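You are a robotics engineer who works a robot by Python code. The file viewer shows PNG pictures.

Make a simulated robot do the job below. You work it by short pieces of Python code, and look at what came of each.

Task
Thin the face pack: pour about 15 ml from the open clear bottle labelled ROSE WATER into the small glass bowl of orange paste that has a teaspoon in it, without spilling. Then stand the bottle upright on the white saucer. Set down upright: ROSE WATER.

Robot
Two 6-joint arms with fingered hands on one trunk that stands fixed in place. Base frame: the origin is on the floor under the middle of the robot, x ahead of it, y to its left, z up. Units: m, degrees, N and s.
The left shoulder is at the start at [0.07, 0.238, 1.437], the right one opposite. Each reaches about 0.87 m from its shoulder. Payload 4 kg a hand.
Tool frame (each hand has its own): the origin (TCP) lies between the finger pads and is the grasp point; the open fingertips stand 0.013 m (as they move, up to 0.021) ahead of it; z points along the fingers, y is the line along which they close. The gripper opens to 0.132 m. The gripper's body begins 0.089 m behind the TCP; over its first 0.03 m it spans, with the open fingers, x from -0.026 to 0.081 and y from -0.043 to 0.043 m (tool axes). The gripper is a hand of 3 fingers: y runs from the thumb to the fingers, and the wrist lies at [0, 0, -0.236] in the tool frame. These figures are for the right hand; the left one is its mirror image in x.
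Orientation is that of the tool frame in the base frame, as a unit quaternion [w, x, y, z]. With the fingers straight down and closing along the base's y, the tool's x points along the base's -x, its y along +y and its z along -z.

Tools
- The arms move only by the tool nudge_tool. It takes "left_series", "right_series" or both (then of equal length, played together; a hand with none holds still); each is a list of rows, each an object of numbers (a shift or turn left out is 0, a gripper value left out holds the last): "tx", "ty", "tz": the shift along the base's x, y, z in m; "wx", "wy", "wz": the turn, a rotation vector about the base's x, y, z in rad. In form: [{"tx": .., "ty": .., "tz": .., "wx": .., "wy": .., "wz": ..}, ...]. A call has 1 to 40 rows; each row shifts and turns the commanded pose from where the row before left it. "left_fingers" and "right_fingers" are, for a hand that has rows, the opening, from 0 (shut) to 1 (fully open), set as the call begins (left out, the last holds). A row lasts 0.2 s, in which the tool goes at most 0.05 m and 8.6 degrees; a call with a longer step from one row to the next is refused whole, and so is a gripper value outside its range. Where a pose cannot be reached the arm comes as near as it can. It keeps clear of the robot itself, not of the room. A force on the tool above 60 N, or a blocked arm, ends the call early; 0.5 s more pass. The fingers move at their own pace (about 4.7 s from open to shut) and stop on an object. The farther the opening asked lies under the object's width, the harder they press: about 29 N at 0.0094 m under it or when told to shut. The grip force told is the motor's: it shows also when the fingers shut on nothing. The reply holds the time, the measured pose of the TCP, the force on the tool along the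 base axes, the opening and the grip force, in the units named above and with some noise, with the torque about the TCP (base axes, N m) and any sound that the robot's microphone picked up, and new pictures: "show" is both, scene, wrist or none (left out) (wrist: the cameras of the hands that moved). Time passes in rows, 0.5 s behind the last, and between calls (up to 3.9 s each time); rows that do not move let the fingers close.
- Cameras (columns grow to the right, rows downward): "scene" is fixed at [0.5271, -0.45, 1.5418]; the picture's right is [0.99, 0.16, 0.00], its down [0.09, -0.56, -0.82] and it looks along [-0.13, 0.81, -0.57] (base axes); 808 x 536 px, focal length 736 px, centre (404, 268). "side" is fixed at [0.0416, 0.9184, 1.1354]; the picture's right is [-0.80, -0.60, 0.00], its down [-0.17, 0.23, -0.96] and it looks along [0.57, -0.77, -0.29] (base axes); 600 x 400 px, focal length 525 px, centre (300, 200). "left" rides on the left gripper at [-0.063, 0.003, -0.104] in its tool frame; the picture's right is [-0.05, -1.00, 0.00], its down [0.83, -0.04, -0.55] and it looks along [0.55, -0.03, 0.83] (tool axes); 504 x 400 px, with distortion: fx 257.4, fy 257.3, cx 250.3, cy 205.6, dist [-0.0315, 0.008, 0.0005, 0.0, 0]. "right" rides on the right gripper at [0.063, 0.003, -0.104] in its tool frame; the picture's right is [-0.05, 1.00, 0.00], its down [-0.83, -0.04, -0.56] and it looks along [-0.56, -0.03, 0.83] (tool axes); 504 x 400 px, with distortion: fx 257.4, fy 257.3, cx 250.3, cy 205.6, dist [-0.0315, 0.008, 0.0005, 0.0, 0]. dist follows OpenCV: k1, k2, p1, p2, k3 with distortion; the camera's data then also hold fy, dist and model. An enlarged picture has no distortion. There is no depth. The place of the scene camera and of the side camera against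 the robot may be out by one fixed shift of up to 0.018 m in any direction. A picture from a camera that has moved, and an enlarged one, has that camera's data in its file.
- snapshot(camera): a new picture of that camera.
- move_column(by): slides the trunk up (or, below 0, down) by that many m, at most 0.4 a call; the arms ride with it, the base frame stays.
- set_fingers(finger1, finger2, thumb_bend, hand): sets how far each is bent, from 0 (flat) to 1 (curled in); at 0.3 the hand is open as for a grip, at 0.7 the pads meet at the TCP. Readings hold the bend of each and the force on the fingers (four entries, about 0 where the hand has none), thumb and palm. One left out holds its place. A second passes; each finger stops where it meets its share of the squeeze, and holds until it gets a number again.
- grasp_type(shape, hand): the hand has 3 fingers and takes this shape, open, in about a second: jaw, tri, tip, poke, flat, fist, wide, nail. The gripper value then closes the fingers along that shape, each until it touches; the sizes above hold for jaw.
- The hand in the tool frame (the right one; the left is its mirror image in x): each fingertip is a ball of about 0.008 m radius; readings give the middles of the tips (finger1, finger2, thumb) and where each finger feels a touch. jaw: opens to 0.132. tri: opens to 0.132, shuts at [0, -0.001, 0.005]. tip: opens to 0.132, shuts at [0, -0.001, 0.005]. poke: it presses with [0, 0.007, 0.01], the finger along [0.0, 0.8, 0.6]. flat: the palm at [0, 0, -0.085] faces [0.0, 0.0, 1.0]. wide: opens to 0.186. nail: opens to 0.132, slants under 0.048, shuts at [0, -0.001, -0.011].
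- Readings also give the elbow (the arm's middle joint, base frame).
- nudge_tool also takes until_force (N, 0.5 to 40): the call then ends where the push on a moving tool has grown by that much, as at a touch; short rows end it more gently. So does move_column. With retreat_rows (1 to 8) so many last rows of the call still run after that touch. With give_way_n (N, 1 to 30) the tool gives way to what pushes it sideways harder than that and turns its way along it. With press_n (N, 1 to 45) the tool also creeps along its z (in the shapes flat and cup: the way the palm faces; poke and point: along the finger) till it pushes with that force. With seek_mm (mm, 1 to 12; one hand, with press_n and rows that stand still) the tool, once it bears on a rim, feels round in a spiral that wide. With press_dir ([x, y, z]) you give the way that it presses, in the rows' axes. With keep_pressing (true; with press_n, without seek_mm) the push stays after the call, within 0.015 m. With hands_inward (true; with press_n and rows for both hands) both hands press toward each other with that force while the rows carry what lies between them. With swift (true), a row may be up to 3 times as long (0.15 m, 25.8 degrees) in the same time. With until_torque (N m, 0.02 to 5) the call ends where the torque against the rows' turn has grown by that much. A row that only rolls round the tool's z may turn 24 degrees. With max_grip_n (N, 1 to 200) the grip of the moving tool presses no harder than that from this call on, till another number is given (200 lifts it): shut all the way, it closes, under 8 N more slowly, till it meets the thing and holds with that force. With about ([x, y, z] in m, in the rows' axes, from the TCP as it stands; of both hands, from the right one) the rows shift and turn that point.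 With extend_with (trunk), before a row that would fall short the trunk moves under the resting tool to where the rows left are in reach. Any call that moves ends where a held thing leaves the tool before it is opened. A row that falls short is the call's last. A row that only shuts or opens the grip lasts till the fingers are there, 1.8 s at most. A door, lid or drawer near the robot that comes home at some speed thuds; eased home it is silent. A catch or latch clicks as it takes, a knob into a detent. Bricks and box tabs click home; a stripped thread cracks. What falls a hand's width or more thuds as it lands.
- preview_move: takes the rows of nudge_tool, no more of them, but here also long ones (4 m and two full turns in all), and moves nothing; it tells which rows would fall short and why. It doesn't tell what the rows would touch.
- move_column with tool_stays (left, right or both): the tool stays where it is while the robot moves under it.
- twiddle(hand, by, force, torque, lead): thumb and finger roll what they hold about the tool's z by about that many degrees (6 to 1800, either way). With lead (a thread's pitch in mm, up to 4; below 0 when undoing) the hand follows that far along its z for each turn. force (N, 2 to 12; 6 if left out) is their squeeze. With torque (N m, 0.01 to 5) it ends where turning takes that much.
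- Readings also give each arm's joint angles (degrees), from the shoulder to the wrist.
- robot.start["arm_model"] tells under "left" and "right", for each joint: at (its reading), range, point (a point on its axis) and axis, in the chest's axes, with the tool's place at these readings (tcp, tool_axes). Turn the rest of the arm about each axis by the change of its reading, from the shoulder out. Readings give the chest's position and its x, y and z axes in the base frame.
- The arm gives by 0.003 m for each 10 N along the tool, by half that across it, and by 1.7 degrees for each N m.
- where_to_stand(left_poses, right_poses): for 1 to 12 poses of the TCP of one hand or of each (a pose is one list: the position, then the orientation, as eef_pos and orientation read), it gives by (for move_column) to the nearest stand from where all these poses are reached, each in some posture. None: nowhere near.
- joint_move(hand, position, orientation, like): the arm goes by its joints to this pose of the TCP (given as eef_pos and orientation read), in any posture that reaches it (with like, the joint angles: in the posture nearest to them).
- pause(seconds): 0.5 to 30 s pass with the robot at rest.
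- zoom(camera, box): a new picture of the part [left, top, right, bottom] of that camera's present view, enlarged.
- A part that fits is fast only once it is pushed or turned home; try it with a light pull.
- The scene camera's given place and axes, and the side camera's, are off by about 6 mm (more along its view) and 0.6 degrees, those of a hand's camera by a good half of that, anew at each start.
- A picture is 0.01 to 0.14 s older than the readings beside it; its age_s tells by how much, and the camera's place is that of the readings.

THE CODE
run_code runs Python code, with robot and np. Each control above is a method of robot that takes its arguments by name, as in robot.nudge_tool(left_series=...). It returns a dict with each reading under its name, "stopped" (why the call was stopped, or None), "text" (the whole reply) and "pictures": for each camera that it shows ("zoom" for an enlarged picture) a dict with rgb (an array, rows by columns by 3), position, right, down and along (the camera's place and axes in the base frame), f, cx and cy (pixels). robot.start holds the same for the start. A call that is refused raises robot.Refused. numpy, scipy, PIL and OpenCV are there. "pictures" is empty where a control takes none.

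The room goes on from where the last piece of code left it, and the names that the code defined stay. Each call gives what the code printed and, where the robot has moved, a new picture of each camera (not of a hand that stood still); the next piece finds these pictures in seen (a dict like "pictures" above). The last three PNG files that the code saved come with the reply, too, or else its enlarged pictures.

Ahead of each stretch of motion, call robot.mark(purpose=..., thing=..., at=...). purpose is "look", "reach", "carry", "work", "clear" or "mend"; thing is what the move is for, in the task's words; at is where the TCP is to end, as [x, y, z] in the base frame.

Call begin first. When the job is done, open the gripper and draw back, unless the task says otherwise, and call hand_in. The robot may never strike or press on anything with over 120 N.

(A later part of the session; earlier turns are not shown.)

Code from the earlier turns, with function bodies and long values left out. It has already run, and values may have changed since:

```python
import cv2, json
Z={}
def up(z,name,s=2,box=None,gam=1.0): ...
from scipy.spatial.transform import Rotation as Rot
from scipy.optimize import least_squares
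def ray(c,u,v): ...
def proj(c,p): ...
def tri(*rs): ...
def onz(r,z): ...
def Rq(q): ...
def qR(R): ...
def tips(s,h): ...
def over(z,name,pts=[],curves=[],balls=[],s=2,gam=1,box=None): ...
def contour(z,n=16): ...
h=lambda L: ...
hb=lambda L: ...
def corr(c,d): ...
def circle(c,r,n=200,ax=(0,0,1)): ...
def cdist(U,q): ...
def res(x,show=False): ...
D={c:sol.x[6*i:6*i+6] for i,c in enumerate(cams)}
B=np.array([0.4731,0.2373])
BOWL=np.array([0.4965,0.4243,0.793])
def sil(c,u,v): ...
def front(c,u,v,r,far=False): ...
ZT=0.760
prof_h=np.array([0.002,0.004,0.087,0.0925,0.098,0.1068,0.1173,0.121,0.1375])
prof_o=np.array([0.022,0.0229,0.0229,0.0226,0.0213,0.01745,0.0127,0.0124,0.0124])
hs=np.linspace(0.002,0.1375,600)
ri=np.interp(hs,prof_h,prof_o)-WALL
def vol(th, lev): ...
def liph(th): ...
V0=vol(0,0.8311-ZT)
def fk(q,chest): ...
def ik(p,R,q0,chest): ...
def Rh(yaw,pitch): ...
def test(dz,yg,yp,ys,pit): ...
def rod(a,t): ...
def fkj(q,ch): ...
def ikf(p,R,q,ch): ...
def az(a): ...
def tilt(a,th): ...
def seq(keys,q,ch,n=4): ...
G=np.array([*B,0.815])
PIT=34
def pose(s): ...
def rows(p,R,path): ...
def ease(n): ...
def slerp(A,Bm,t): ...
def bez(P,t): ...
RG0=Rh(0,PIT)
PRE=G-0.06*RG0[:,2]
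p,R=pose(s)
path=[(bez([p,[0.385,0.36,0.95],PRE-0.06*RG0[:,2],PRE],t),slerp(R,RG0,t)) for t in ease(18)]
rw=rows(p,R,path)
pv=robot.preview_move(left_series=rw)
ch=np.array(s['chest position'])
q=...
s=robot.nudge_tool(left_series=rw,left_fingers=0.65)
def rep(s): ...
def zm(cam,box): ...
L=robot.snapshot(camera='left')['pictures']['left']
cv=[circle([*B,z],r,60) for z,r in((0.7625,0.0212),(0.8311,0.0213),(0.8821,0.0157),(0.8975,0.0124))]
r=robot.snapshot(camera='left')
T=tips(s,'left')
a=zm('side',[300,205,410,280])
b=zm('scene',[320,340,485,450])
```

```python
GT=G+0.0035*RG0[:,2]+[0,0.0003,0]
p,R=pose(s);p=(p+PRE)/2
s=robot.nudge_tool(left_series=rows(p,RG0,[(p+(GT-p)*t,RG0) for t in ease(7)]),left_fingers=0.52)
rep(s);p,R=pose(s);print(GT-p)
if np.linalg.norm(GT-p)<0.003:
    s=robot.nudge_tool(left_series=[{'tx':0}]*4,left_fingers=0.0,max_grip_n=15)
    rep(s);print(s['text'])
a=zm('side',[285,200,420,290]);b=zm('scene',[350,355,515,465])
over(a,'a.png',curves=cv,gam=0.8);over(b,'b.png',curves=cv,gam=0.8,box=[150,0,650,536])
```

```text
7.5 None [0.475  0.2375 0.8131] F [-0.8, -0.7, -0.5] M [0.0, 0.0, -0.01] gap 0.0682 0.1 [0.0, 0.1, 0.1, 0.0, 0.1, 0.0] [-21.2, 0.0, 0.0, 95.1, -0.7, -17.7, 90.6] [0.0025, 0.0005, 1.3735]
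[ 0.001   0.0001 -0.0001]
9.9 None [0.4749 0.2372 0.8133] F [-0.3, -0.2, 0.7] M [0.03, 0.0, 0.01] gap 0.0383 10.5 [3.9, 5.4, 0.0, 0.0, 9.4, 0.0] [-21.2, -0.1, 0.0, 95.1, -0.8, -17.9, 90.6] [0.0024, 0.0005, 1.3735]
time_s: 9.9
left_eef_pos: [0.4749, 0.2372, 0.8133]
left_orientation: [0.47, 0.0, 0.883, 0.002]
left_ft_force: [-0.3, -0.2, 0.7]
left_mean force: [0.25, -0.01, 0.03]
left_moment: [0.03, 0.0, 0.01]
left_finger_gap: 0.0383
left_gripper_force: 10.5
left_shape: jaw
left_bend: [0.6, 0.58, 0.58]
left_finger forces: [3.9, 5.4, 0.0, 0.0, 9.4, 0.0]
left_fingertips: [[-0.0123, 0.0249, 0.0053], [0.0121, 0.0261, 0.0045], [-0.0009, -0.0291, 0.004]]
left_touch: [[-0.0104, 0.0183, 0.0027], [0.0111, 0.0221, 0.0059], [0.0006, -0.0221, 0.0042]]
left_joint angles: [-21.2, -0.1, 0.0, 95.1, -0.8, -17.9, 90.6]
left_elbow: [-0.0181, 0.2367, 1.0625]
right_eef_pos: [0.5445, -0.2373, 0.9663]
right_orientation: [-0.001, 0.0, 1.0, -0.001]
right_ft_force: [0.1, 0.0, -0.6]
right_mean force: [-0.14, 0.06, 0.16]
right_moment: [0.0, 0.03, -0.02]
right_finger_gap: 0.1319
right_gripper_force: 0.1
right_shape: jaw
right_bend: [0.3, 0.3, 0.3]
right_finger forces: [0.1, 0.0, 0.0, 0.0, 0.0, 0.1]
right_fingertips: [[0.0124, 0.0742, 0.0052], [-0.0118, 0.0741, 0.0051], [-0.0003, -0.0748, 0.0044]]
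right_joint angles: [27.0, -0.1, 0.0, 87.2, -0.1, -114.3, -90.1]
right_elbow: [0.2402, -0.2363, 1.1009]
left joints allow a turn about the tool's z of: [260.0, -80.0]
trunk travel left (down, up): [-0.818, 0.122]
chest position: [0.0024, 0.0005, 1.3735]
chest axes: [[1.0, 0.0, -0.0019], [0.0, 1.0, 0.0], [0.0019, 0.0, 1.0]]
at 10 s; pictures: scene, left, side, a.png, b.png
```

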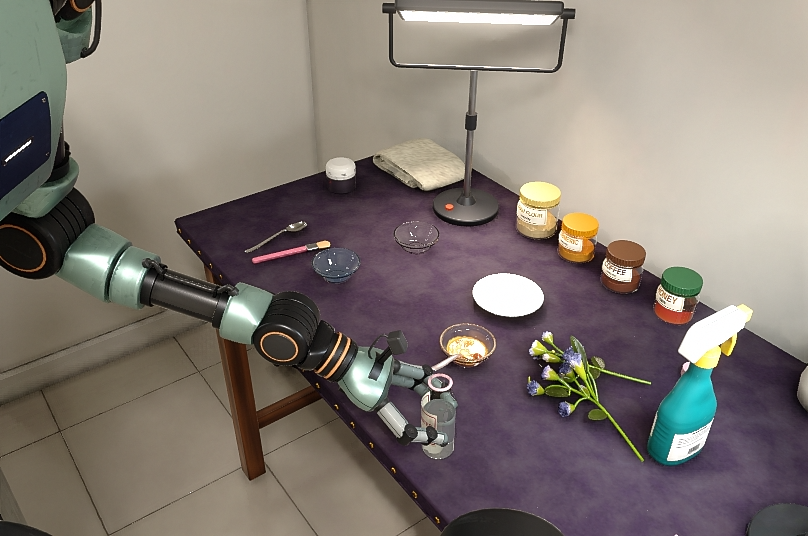

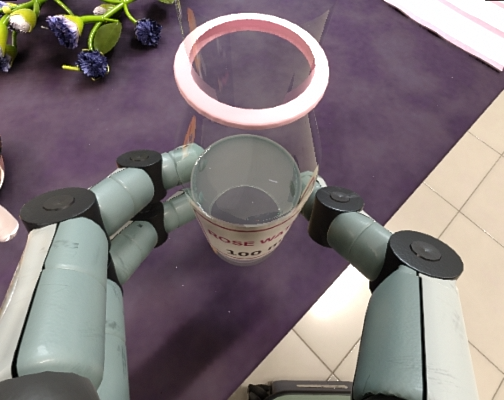

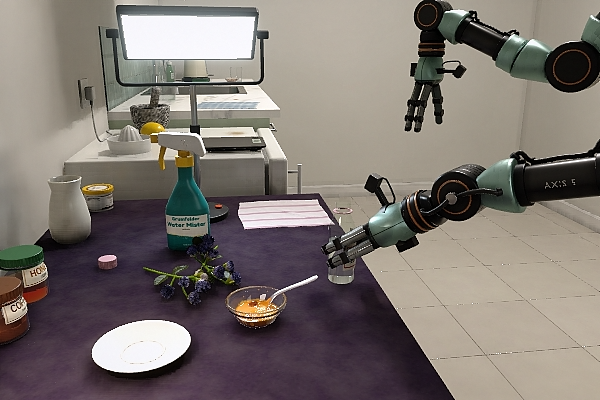

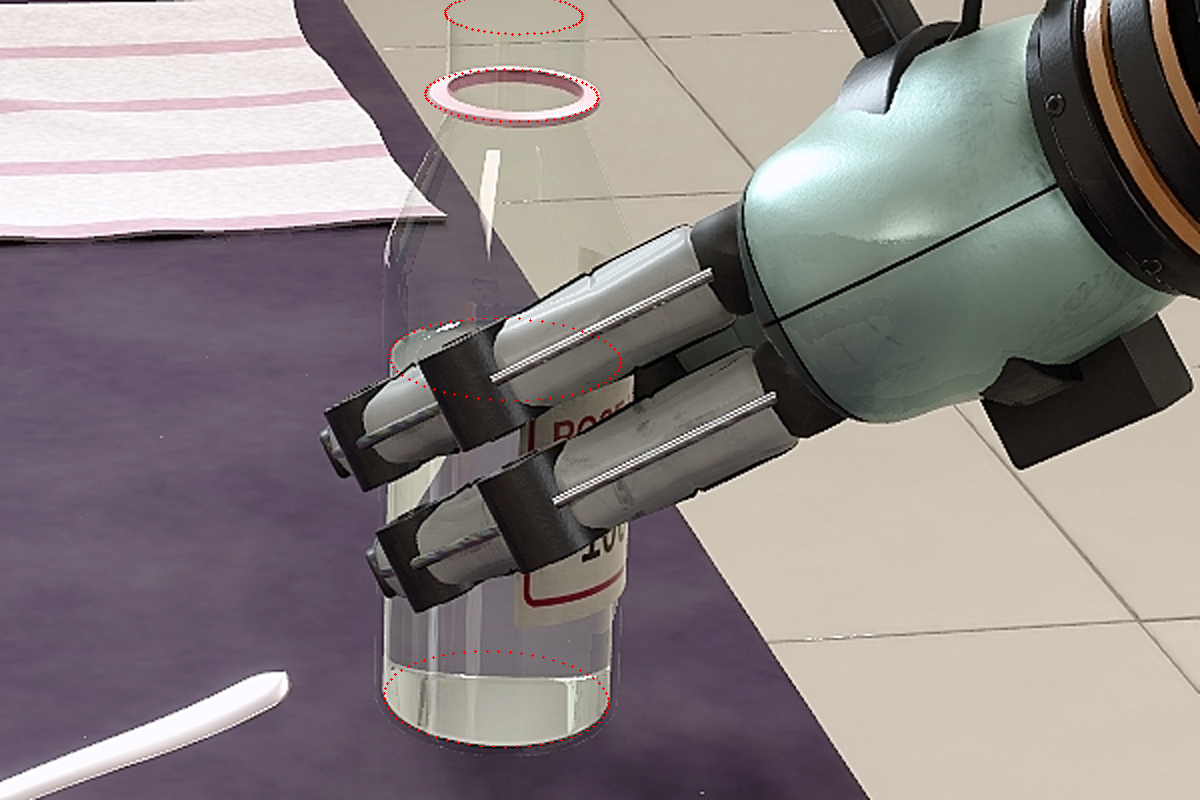

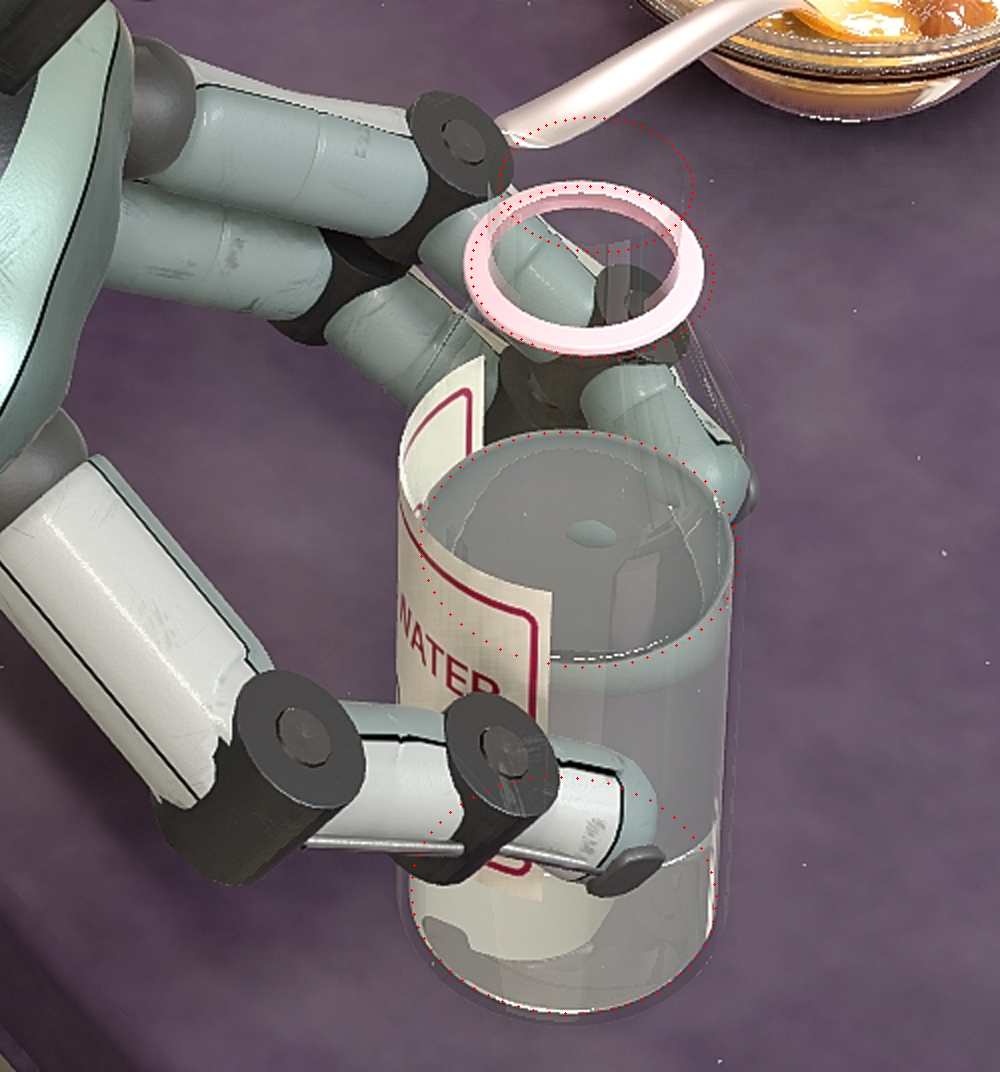

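```python
sg=s;pg,Rg=pose(sg);Lg=robot.snapshot(camera='left')['pictures']['left']
Lgz=robot.zoom(camera='left',box=[82,0,422,270])['pictures']['zoom']
bt=RG0.T@(np.array([B[0]-0.0004,B[1],ZT])-pg);at_=RG0.T@np.array([0,0,1.])
A=5;YP=25;dp=az(A);RP=Rh(YP,PIT)
LIPXY=BOWL[:2]-0.004*dp[:2]+0.004*az(A+90)[:2]
def lipz(th): return np.interp(th,[0,30,50,60,65,70,75,78,80,90],[0.93,0.915,0.885,0.863,0.852,0.841,0.831,0.826,0.824,0.824])
def pourpose(th):
    Tm=tilt(A,th);R=Tm@RP
    lip=R@(bt+0.1375*at_)+0.0124*(Tm@dp)
    return np.array([*LIPXY,lipz(th)])-lip,R
def sm(t): t=np.clip(t,0,1);return t*t*(3-2*t)
p65,R65=pourpose(65);print(p65)
N=32;path=[]
for t in ease(N):
    pp=bez([pg,pg+[0,0,0.09],pg+[-0.02,0.02,0.11],np.array([p65[0],p65[1],0.93]),p65+[0,0,0.03],p65],t)
    path.append((pp,tilt(A,65*np.clip((t-0.3)/0.7,0,1)**1.5)@Rh(YP*sm((t-0.08)/0.5),PIT)))
spoon=np.array([np.array([0.478,0.388,0.797])*(1-u)+np.array([0.4516,0.3377,0.809])*u for u in np.linspace(0,1,15)])
rim=circle(BOWL,0.042,80)
def clear(p,R):
    b=p+R@bt;ax=R@at_
    S=np.vstack([circle(b+ax*hh,np.interp(hh,prof_h,prof_o),24,ax) for hh in np.linspace(0,0.1375,28)])
    F=p+np.array([[x,y,z] for x,sg_ in((0.012,1),(-0.012,1),(0,-1)) for y,z in((0.028*sg_,0.005),(0.036*sg_,-0.013),(0.045*sg_,-0.04))])@R.T
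    d=lambda X,Y:np.linalg.norm(X[:,None]-Y[None],axis=2).min()
    return np.array([S[:,2].min()-ZT,d(S,rim)-0.002,d(S,spoon)-0.006,d(F,spoon)-0.016,d(F,rim)-0.012])
q=s['left_joint angles'];ch=np.array(s['chest position'])
for a,b in path:
    q,e,sv=ikf(a,b,q,ch);print(a,np.round(q),round(e,4),clear(a,b))
for th in(70,75,78,81,84): 
    q,e,sv=ikf(*pourpose(th),q,ch);print(th,np.round(q),clear(*pourpose(th)))
rw=rows(pg,RG0,path);print(robot.preview_move(left_series=rows(pg,RG0,path+[pourpose(t) for t in(70,75,80,85)]))['text'])
up(Lgz,'a.png',2)
```

```text
[0.4118 0.4216 0.8257]
[0.4749 0.2372 0.8146] [-21.   0.   0.  94.   0. -18.  90.] 0.0 [0.0013 0.1217 0.0737 0.0447 0.1037]
[0.4749 0.2372 0.8183] [-21.   0.   0.  95.   0. -18.  90.] 0.0 [0.005  0.1217 0.0737 0.0458 0.1043]
[0.4748 0.2373 0.824 ] [-21.   0.   0.  97.   0. -19.  90.] 0.0 [0.0107 0.1216 0.0736 0.048  0.1055]
[0.4745 0.2377 0.8314] [-22.   0.   0.  98.   0. -21.  90.] 0.0001 [0.0181 0.1213 0.0732 0.0512 0.1072]
[0.474  0.2384 0.84  ] [-22.   0.   0. 100.   0. -22.  90.] 0.0001 [0.0267 0.1207 0.0724 0.0535 0.1095]
[0.4732 0.2397 0.8493] [-23.   0.   0. 103.   0. -24.  90.] 0.0001 [0.036  0.1198 0.0709 0.0566 0.1123]
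[0.4719 0.242  0.8589] [-24.   1.   0. 105.  -1. -25.  92.] 0.0002 [0.0456 0.1187 0.0684 0.0602 0.1144]
[0.4701 0.2456 0.8683] [-24.   1.   0. 107.  -3. -27.  94.] 0.0 [0.055  0.1172 0.0655 0.0641 0.116 ]
[0.4677 0.2508 0.8773] [-25.   1.   0. 109.  -5. -28.  97.] 0.0 [0.064  0.1147 0.0618 0.066  0.1171]
[0.4646 0.2578 0.8855] [-26.   0.   0. 111.  -9. -30. 101.] 0.0 [0.0722 0.1112 0.0573 0.0668 0.1173]
[0.461  0.2668 0.8926] [-26.   0.   0. 113. -13. -32. 106.] 0.0 [0.0793 0.1066 0.0522 0.0672 0.1166]
[0.4568 0.2778 0.8983] [-27.   0.   0. 114. -17. -34. 111.] 0.0 [0.085  0.1009 0.0467 0.0675 0.1149]
[0.4522 0.2906 0.9026] [-27.   1.   0. 116. -20. -38. 116.] 0.0 [0.0887 0.0947 0.0419 0.0682 0.1127]
[0.4472 0.3048 0.9052] [-26.   2.   0. 117. -21. -43. 119.] 0.0 [0.0907 0.088  0.0386 0.07   0.1101]
[0.4421 0.32   0.9061] [-25.   4.   0. 118. -21. -49. 121.] 0.0 [0.0909 0.0812 0.0366 0.073  0.1073]
[0.4371 0.3356 0.9052] [-24.   7.   0. 119. -19. -55. 122.] 0.0 [0.0893 0.0746 0.0347 0.0774 0.1043]
[0.4322 0.351  0.9027] [-23.  11.   0. 119. -16. -60. 123.] 0.0 [0.0862 0.0687 0.0342 0.0726 0.1011]
[0.4278 0.3656 0.8986] [-22.  15.   0. 119. -12. -65. 123.] 0.0 [0.0818 0.0634 0.0378 0.0675 0.0976]
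[0.4239 0.3788 0.8931] [-20.  19.   0. 117.  -7. -70. 123.] 0.0 [0.0762 0.0596 0.0447 0.0637 0.0927]
[0.4205 0.3903 0.8865] [-18.  21.   0. 116.  -3. -74. 122.] 0.0 [0.0699 0.0572 0.0522 0.0609 0.0835]
[0.4178 0.3998 0.8791] [-16.  23.   0. 113.   0. -78. 120.] 0.0 [0.0632 0.0563 0.0588 0.0582 0.0747]
[0.4157 0.4073 0.8713] [-13.  24.   0. 110.   3. -82. 118.] 0.0 [0.0564 0.0558 0.0631 0.0554 0.0664]
[0.4141 0.4128 0.8634] [-10.  24.   0. 107.   4. -85. 115.] 0.0 [0.0498 0.0541 0.0643 0.0525 0.0587]
[0.4131 0.4166 0.8558] [ -7.  23.   0. 103.   5. -88. 112.] 0.0 [0.0438 0.0511 0.0632 0.0499 0.052 ]
[0.4124 0.419  0.8487] [ -4.  22.   0.  99.   5. -91. 110.] 0.0 [0.0386 0.0471 0.0602 0.0476 0.0464]
[0.4121 0.4204 0.8424] [ -1.  21.   0.  95.   5. -94. 107.] 0.0 [0.0343 0.0425 0.0561 0.0459 0.0421]
[0.4119 0.4211 0.8372] [  2.  20.   0.  91.   4. -96. 105.] 0.0 [0.031  0.0379 0.0515 0.0434 0.0389]
[0.4118 0.4214 0.8329] [  4.  19.   0.  88.   3. -98. 104.] 0.0 [0.0286 0.0336 0.0471 0.0409 0.0368]
[0.4118 0.4215 0.8297] [  6.  19.   0.  85.   2. -99. 102.] 0.0 [0.0269 0.03   0.0435 0.0392 0.0355]
[0.4118 0.4216 0.8275] [   7.   18.    0.   83.    2. -100.  101.] 0.0 [0.0259 0.0273 0.0409 0.038  0.0347]
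[0.4118 0.4216 0.8262] [   8.   18.    0.   81.    1. -101.  101.] 0.0001 [0.0254 0.0256 0.0394 0.0373 0.0343]
[0.4118 0.4216 0.8257] [   9.   18.    0.   81.    1. -101.  101.] 0.0 [0.0252 0.0251 0.0389 0.0371 0.0342]
70 [  12.   17.    0.   75.   -1. -103.   98.] [0.025  0.0197 0.035  0.0351 0.0356]
75 [  16.   15.    0.   68.   -2. -105.   96.] [0.0261 0.0147 0.0316 0.0318 0.0371]
78 [  19.   15.    0.   64.   -4. -106.   95.] [0.028  0.0124 0.0301 0.0305 0.0382]
81 [  21.   14.    0.   60.   -5. -107.   94.] [0.0329 0.013  0.0303 0.0311 0.0397]
84 [  24.   14.    0.   56.   -6. -109.   93.] [0.0398 0.0155 0.0315 0.0331 0.0418]
every row is in reach
left fingertips at the last pose, as now bent (base frame): [[0.413, 0.449, 0.827], [0.392, 0.445, 0.838], [0.409, 0.396, 0.814]]
at 10 s; pictures: scene, side, a.png
```

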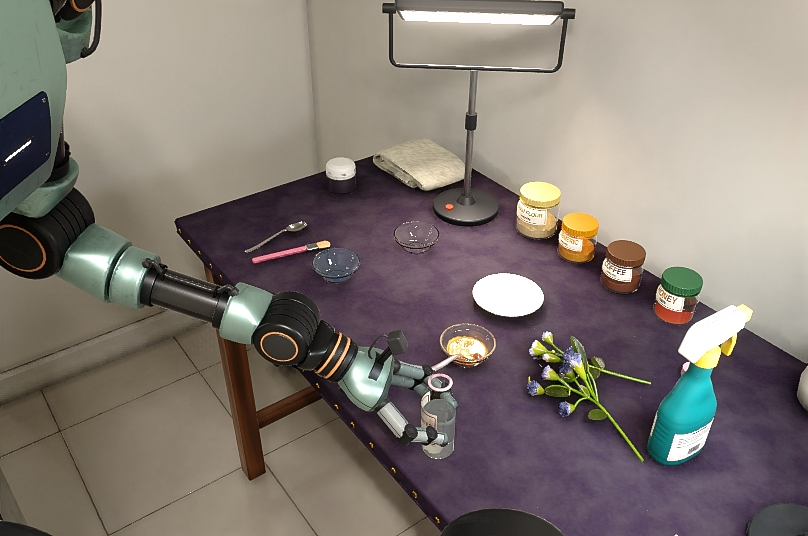

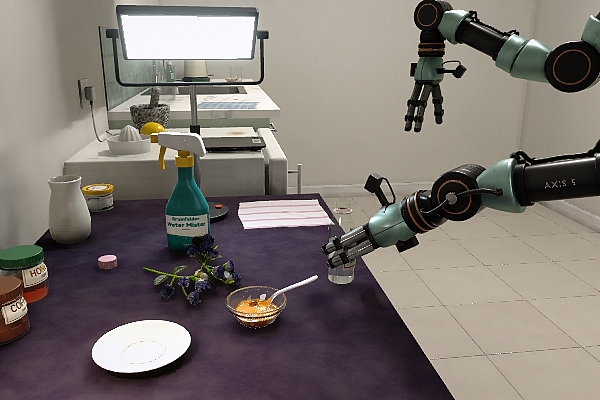

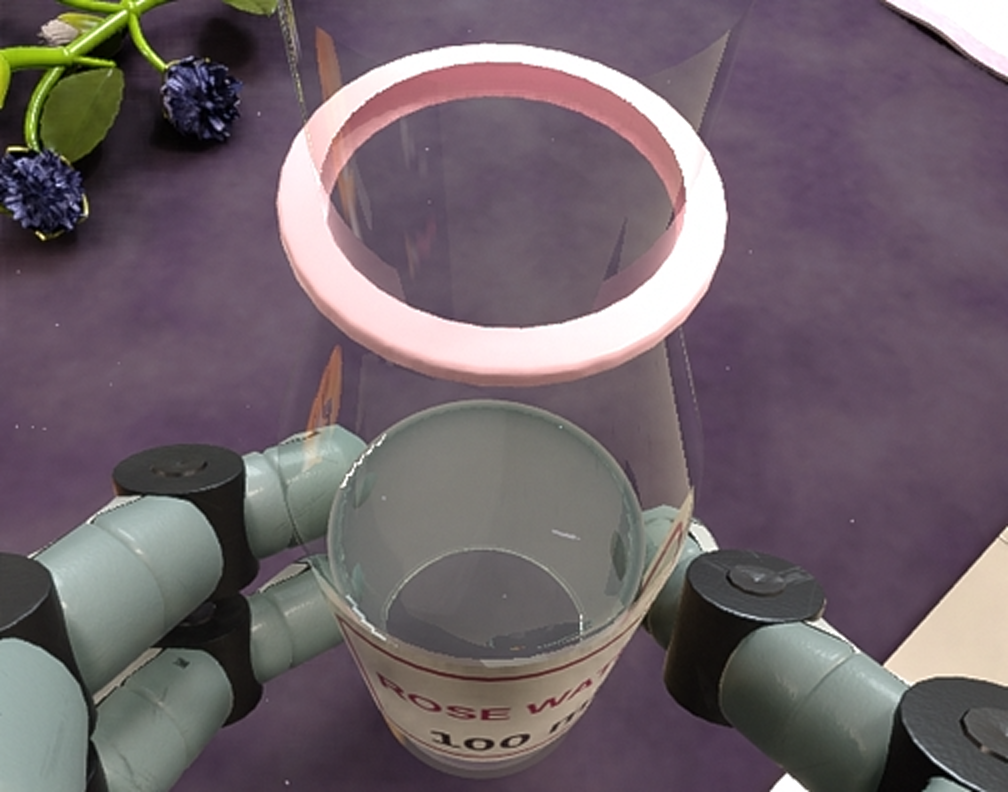

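```python
def ringpos(L):
    a=L['rgb'][0:160,140:370].astype(int)
    m=((a[...,0]>190)&(a[...,2]>160)&(a[...,0]>=a[...,1])).astype(np.uint8)
    cs,_=cv2.findContours(m,cv2.RETR_EXTERNAL,cv2.CHAIN_APPROX_NONE)
    x,y,w,hh=cv2.boundingRect(max(cs,key=cv2.contourArea));return np.array([x+140+w/2,y+hh/2,w,hh])
r0=ringpos(Lg)
robot.mark(purpose='carry',thing='ROSE WATER bottle',at=list(map(float,p65)))
s=robot.nudge_tool(left_series=rw[:8],show='wrist');rep(s);r1=ringpos(s['pictures']['left']);print(r0,r1,s['left_touch'])
if np.abs(r1-r0).max()<14 and not s['stopped']:
    s=robot.nudge_tool(left_series=rw[8:],show='wrist');rep(s);print(s['left_touch'])
```

```text
12.0 None [0.4694 0.2458 0.8684] F [-0.2, 0.4, -3.0] M [0.01, -0.03, 0.0] gap 0.0381 15.2 [5.8, 7.4, 0.0, 0.1, 13.8, 0.0] [-24.8, 0.5, 0.0, 107.8, -3.2, -27.0, 94.2] [0.0023, 0.0008, 1.3735]
[251.5  69.  155.  112. ] [251.5  78.  157.  118. ] [[-0.0105, 0.0191, 0.0027], [0.0107, 0.0222, 0.005], [-0.0005, -0.0219, 0.0039]]
17.2 None [0.4112 0.4216 0.8271] F [0.0, -0.8, -1.0] M [-0.03, -0.03, 0.0] gap 0.0377 14.5 [5.9, 7.1, 0.0, 0.0, 14.1, 0.0] [7.9, 18.0, 0.0, 82.5, 1.5, -101.5, 100.7] [0.0043, 0.0003, 1.3719]
[[-0.0106, 0.0196, 0.0029], [0.0106, 0.0215, 0.0051], [0.0004, -0.0223, 0.0043]]
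at 17 s; pictures: scene, left, side
```

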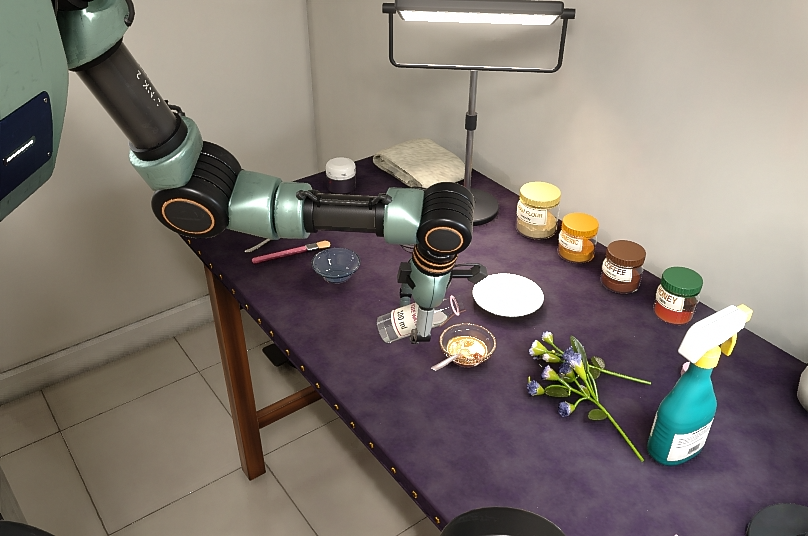

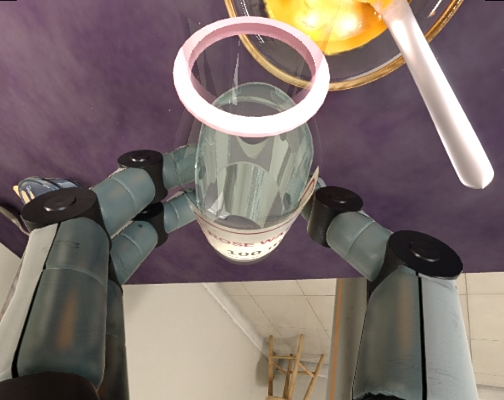

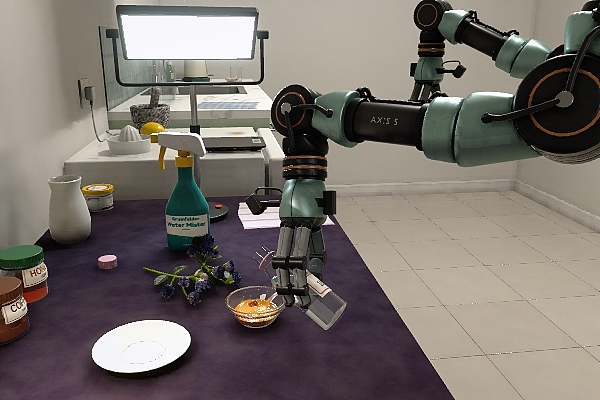

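```python
SB=[222,238,357,338];CB=[362,280,504,374]
def bcurves(b,ax): return [circle(b+ax*hh,r,50,ax) for hh,r in((0.0025,0.0212),(0.1221,0.0157),(0.1375,0.0124))]
from scipy.optimize import brentq
def surf(b,ax,V):
    th=np.degrees(np.arccos(ax[2]));lev=brentq(lambda l:vol(th,l)-V,-0.03,0.14);t=np.radians(th)
    e2=np.cross([0,0,1],ax);e2/=np.linalg.norm(e2);e1=np.cross(ax,e2);out=[]
    for hh,r in zip(hs[::8],ri[::8]):
        d=(lev-hh*np.cos(t))/np.sin(t)
        if abs(d)<r:
            w=np.sqrt(r*r-d*d);out+=[b+ax*hh+e1*d+e2*w,b+ax*hh+e1*d-e2*w]
    return np.array(out)
p,R=pose(s);b=p+R@bt;ax=R@at_;print(np.degrees(np.arccos(ax[2])))
a65=zm('side',SB);b65=zm('scene',CB);l65=robot.zoom(camera='left',box=[82,0,422,270])['pictures']['zoom']
cvv=bcurves(b,ax)+[surf(b,ax,V0)]
over(a65,'a.png',curves=cvv,gam=0.75);over(b65,'b.png',curves=cvv,gam=0.75);up(l65,'c.png')
```

```text
65.04406367482363
at 17 s; pictures: a.png, b.png, c.png
```

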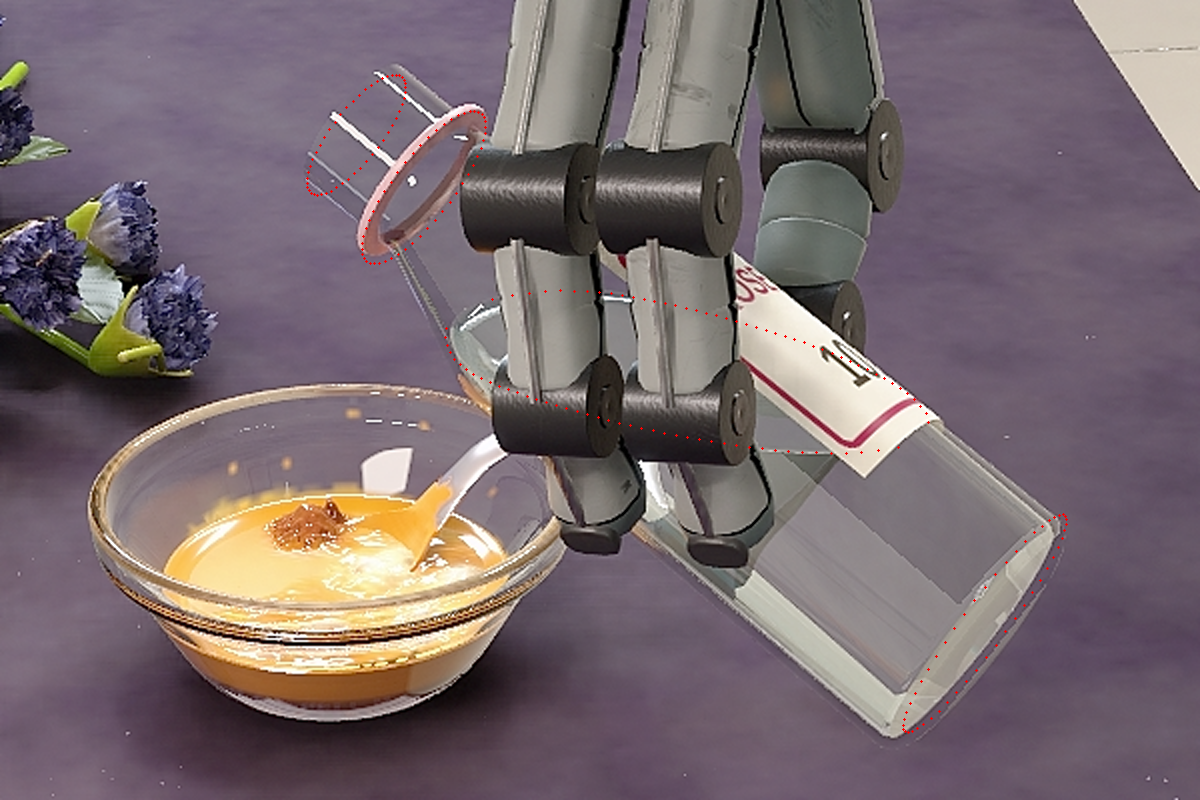

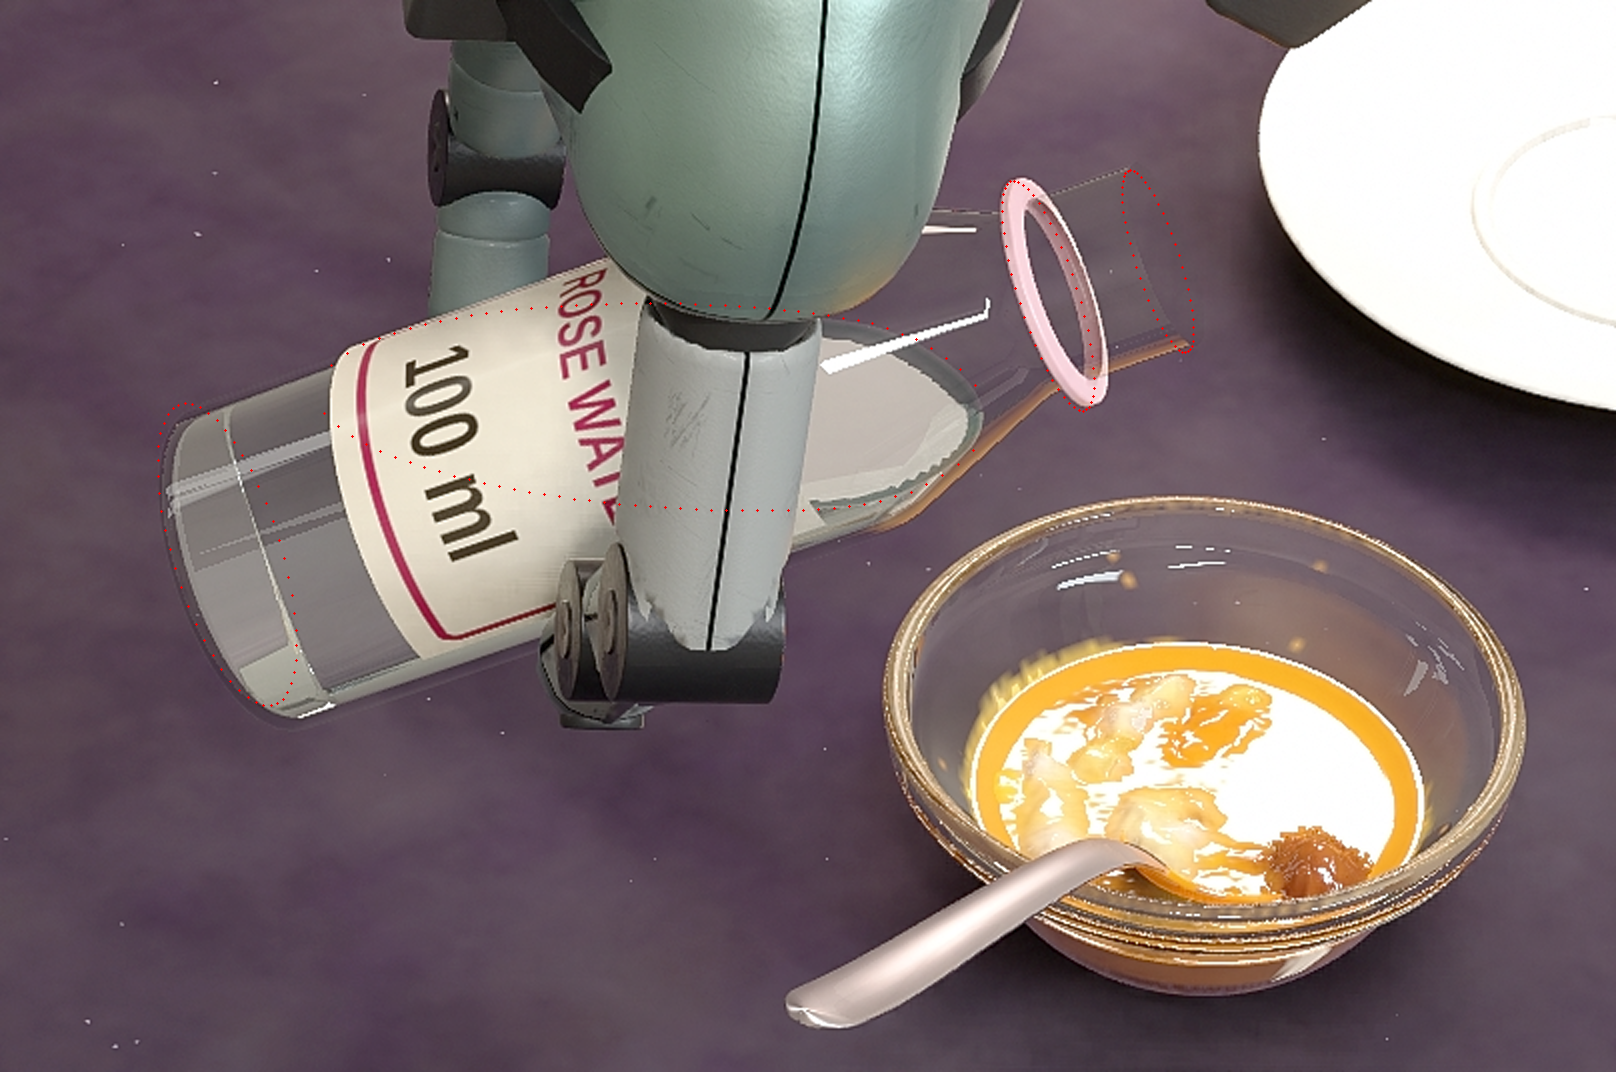

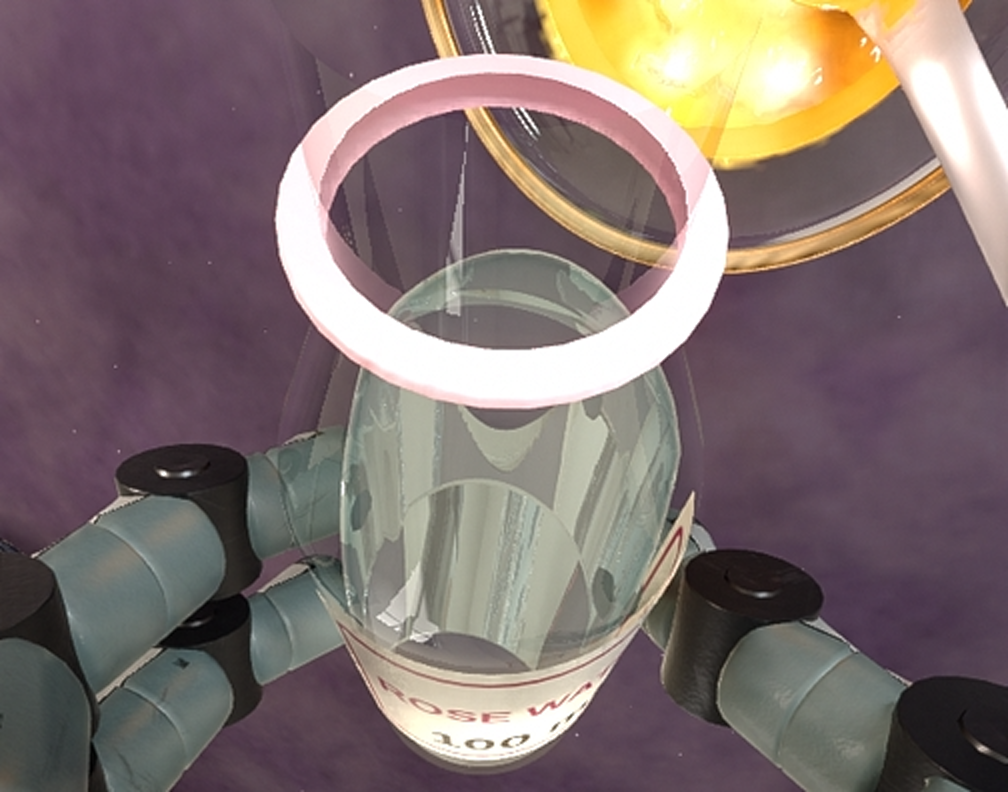

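```python
def pinkmask(z,box):
    a=z['rgb'].astype(int);m=(a[...,0]>140)&(a[...,0]-a[...,1]>18)&(a[...,2]>a[...,1]-8)&(a[...,0]-a[...,1]<90)
    mm=np.zeros_like(m);mm[box[1]:box[3],box[0]:box[2]]=m[box[1]:box[3],box[0]:box[2]];return mm
sbase=zm('side',[270,268,370,335]);cbase=zm('scene',[350,275,485,365])
bw1=zm('side',[207,270,307,337]);bc1=zm('scene',[400,298,535,388])
up(sbase,'a.png',3,box=[130,40,490,400],gam=0.75);up(cbase,'b.png',3,box=[140,140,460,430],gam=0.75);up(bc1,'c.png',2)
```

```text
at 17 s; pictures: a.png, b.png, c.png
```

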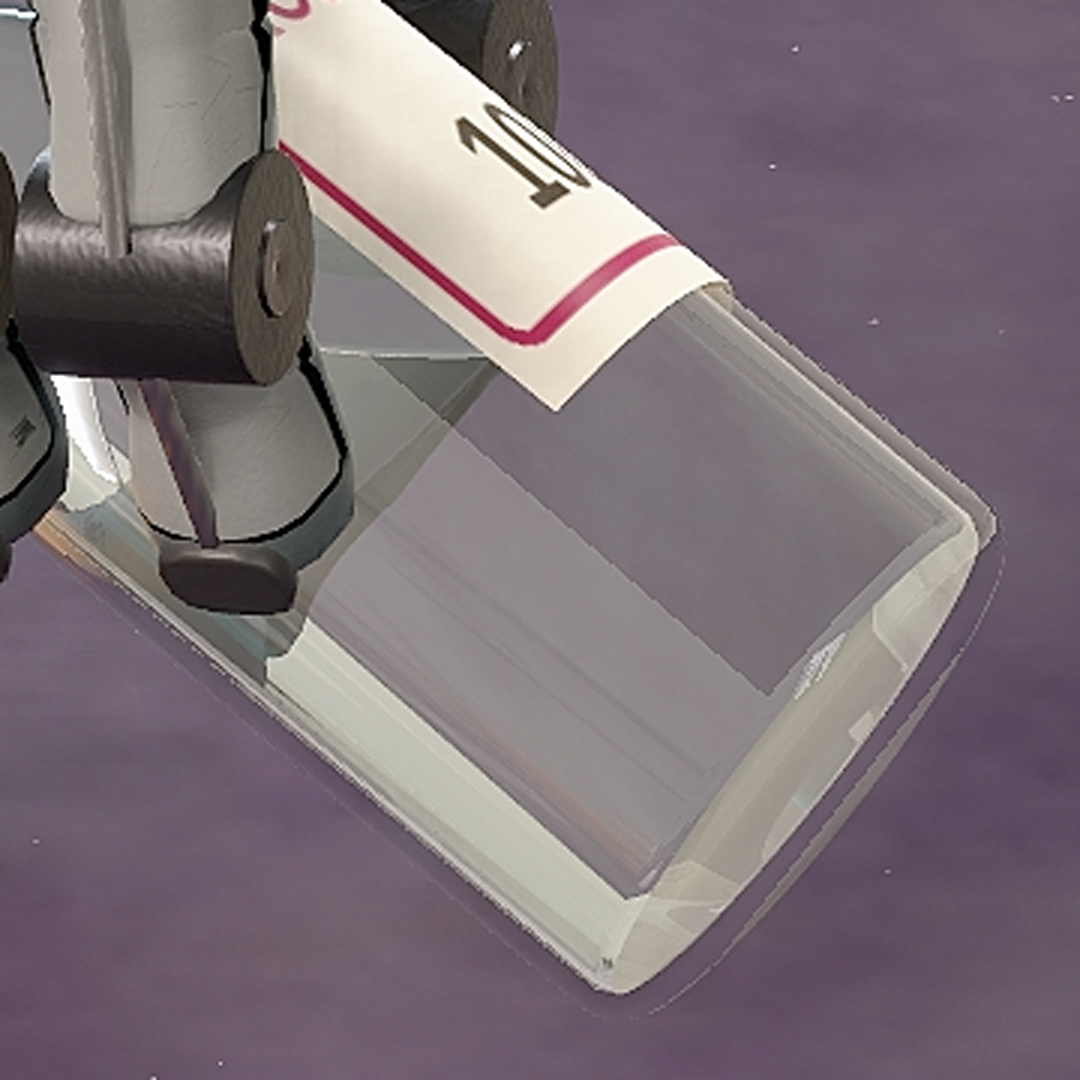

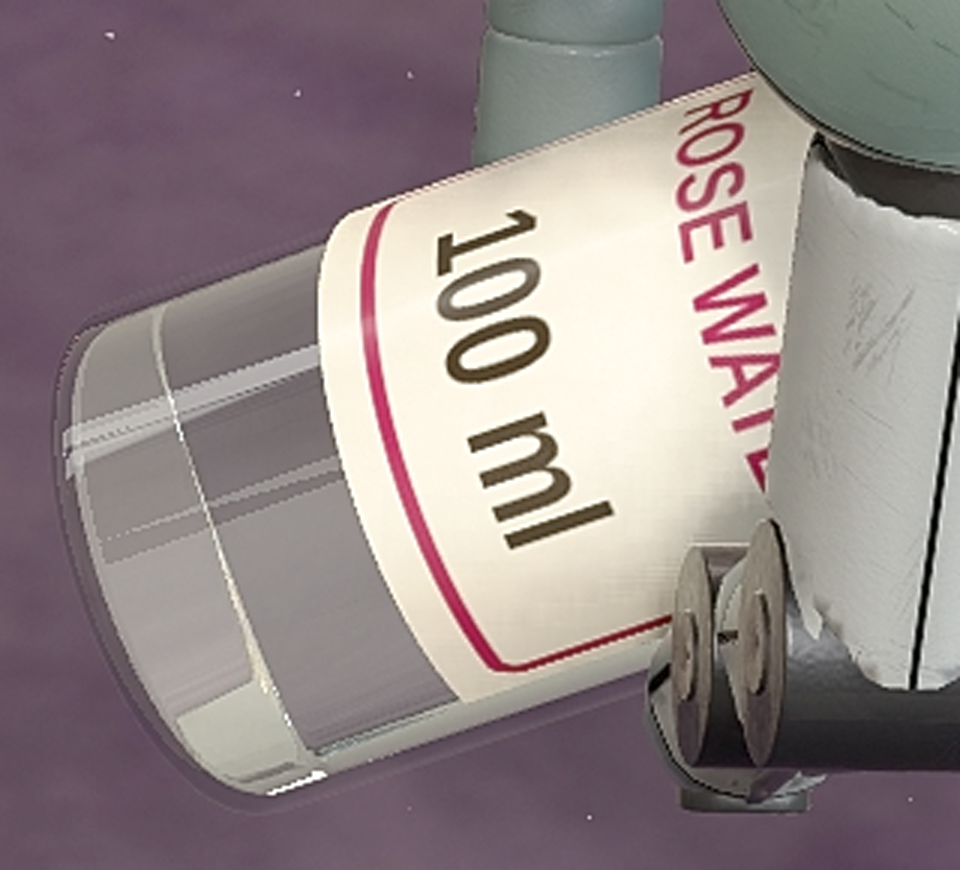

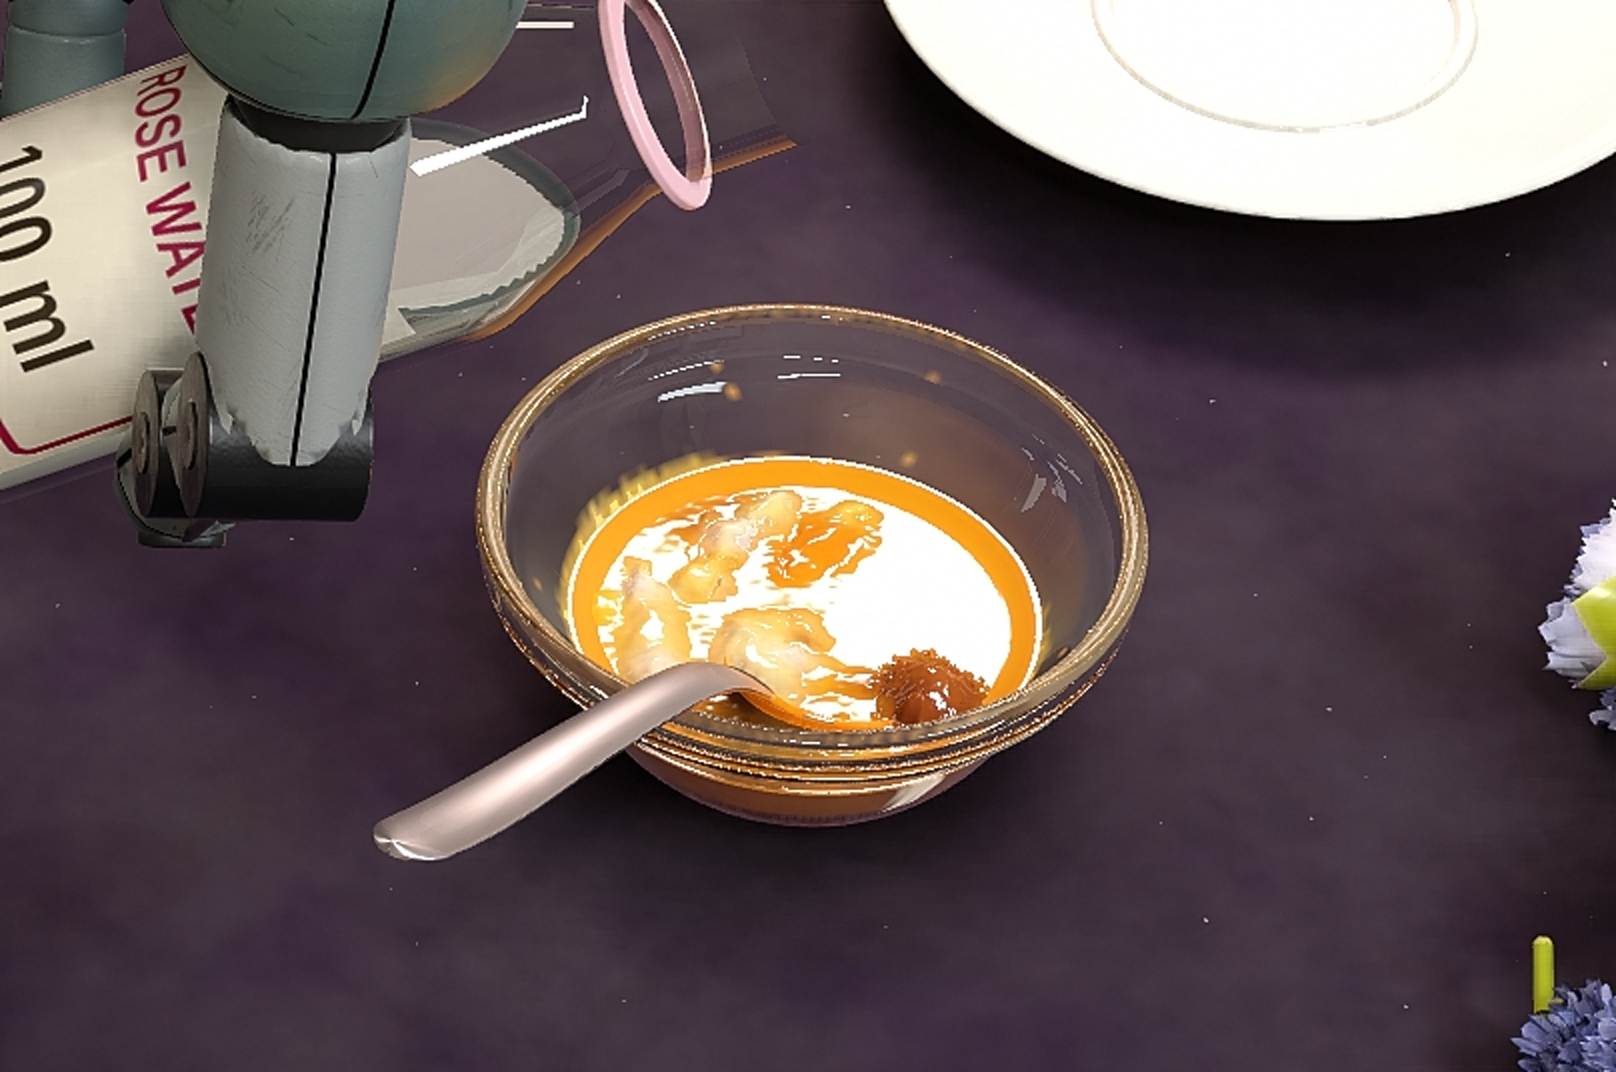

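```python
def fitb(ringobs,silobs,b0,ax0):
    rc,e=tri(*[ray(c,*u) for c,u in ringobs])
    def f(x):
        ax=tilt(x[1],x[0])@[0,0,1];r=[]
        for c,u in silobs:
            o,d=ray(c,*u);n=np.cross(d,ax);n/=np.linalg.norm(n);r.append(abs((rc-o)@n)*1000-x[2])
        return r
    so=least_squares(f,[np.degrees(np.arccos(ax0[2])),A,21.3]);ax=tilt(so.x[1],so.x[0])@[0,0,1]
    print('ring',rc,e,'tilt,az,r',so.x,np.round(so.fun,2));return rc-0.1221*ax,ax
so_=[(sbase,(130+u/3,40+v/3)) for u,v in((965,512),(740,322),(585,983),(260,690))]+[(cbase,(140+u/3,140+v/3)) for u,v in((110,324),(320,245),(325,782),(640,675))]
b1,ax1=fitb([(a65,(211,90.25)),(b65,(527.5,146.25))],so_,b,ax);print(b1-b)
cvv=bcurves(b1,ax1)+[surf(b1,ax1,V0)]
def fitlev(obs):
    def f(x):
        r=[]
        for c,us in obs:
            U=proj(c,circle([BOWL[0],BOWL[1],x[0]/1000],x[1]/1000,720));r+=[cdist(U,np.array(u))/c['f']*np.linalg.norm(BOWL-c['position'])*1000 for u in us]
        return r
    so=least_squares(f,[775,31]);print('bowl level,r',so.x,np.round(so.fun,2));return so.x
lv1=fitlev([(bc1,h([(567,605),(790,456),(1042,632),(650,488),(960,502)])),(a65,h([(330,494),(166,572),(200,530),(470,523)]))])
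lv0=fitlev([(corr(Z['bc0'],D['scene']),h([(572,605),(790,466),(1036,632),(650,497),(955,510)]))])
cvv.append(circle([*BOWL[:2],lv1[0]/1000],lv1[1]/1000,60))
over(a65,'a.png',curves=cvv,gam=0.75);over(b65,'b.png',curves=cvv,gam=0.75)
```

```text
ring [0.4733 0.4258 0.8589] [0.0, 0.0] tilt,az,r [63.2723  4.771  21.4707] [-0.38  0.13  0.32 -0.8  -0.03  0.42  0.23  0.11]
[ 0.0024  0.     -0.0025]
bowl level,r [776.7921  30.6373] [ 0.12  0.13  0.16 -0.    0.23  0.1  -0.39  0.06 -0.34]
bowl level,r [775.8007  30.0815] [-0.01 -0.07 -0.01  0.02  0.07]
at 17 s; pictures: a.png, b.png
```

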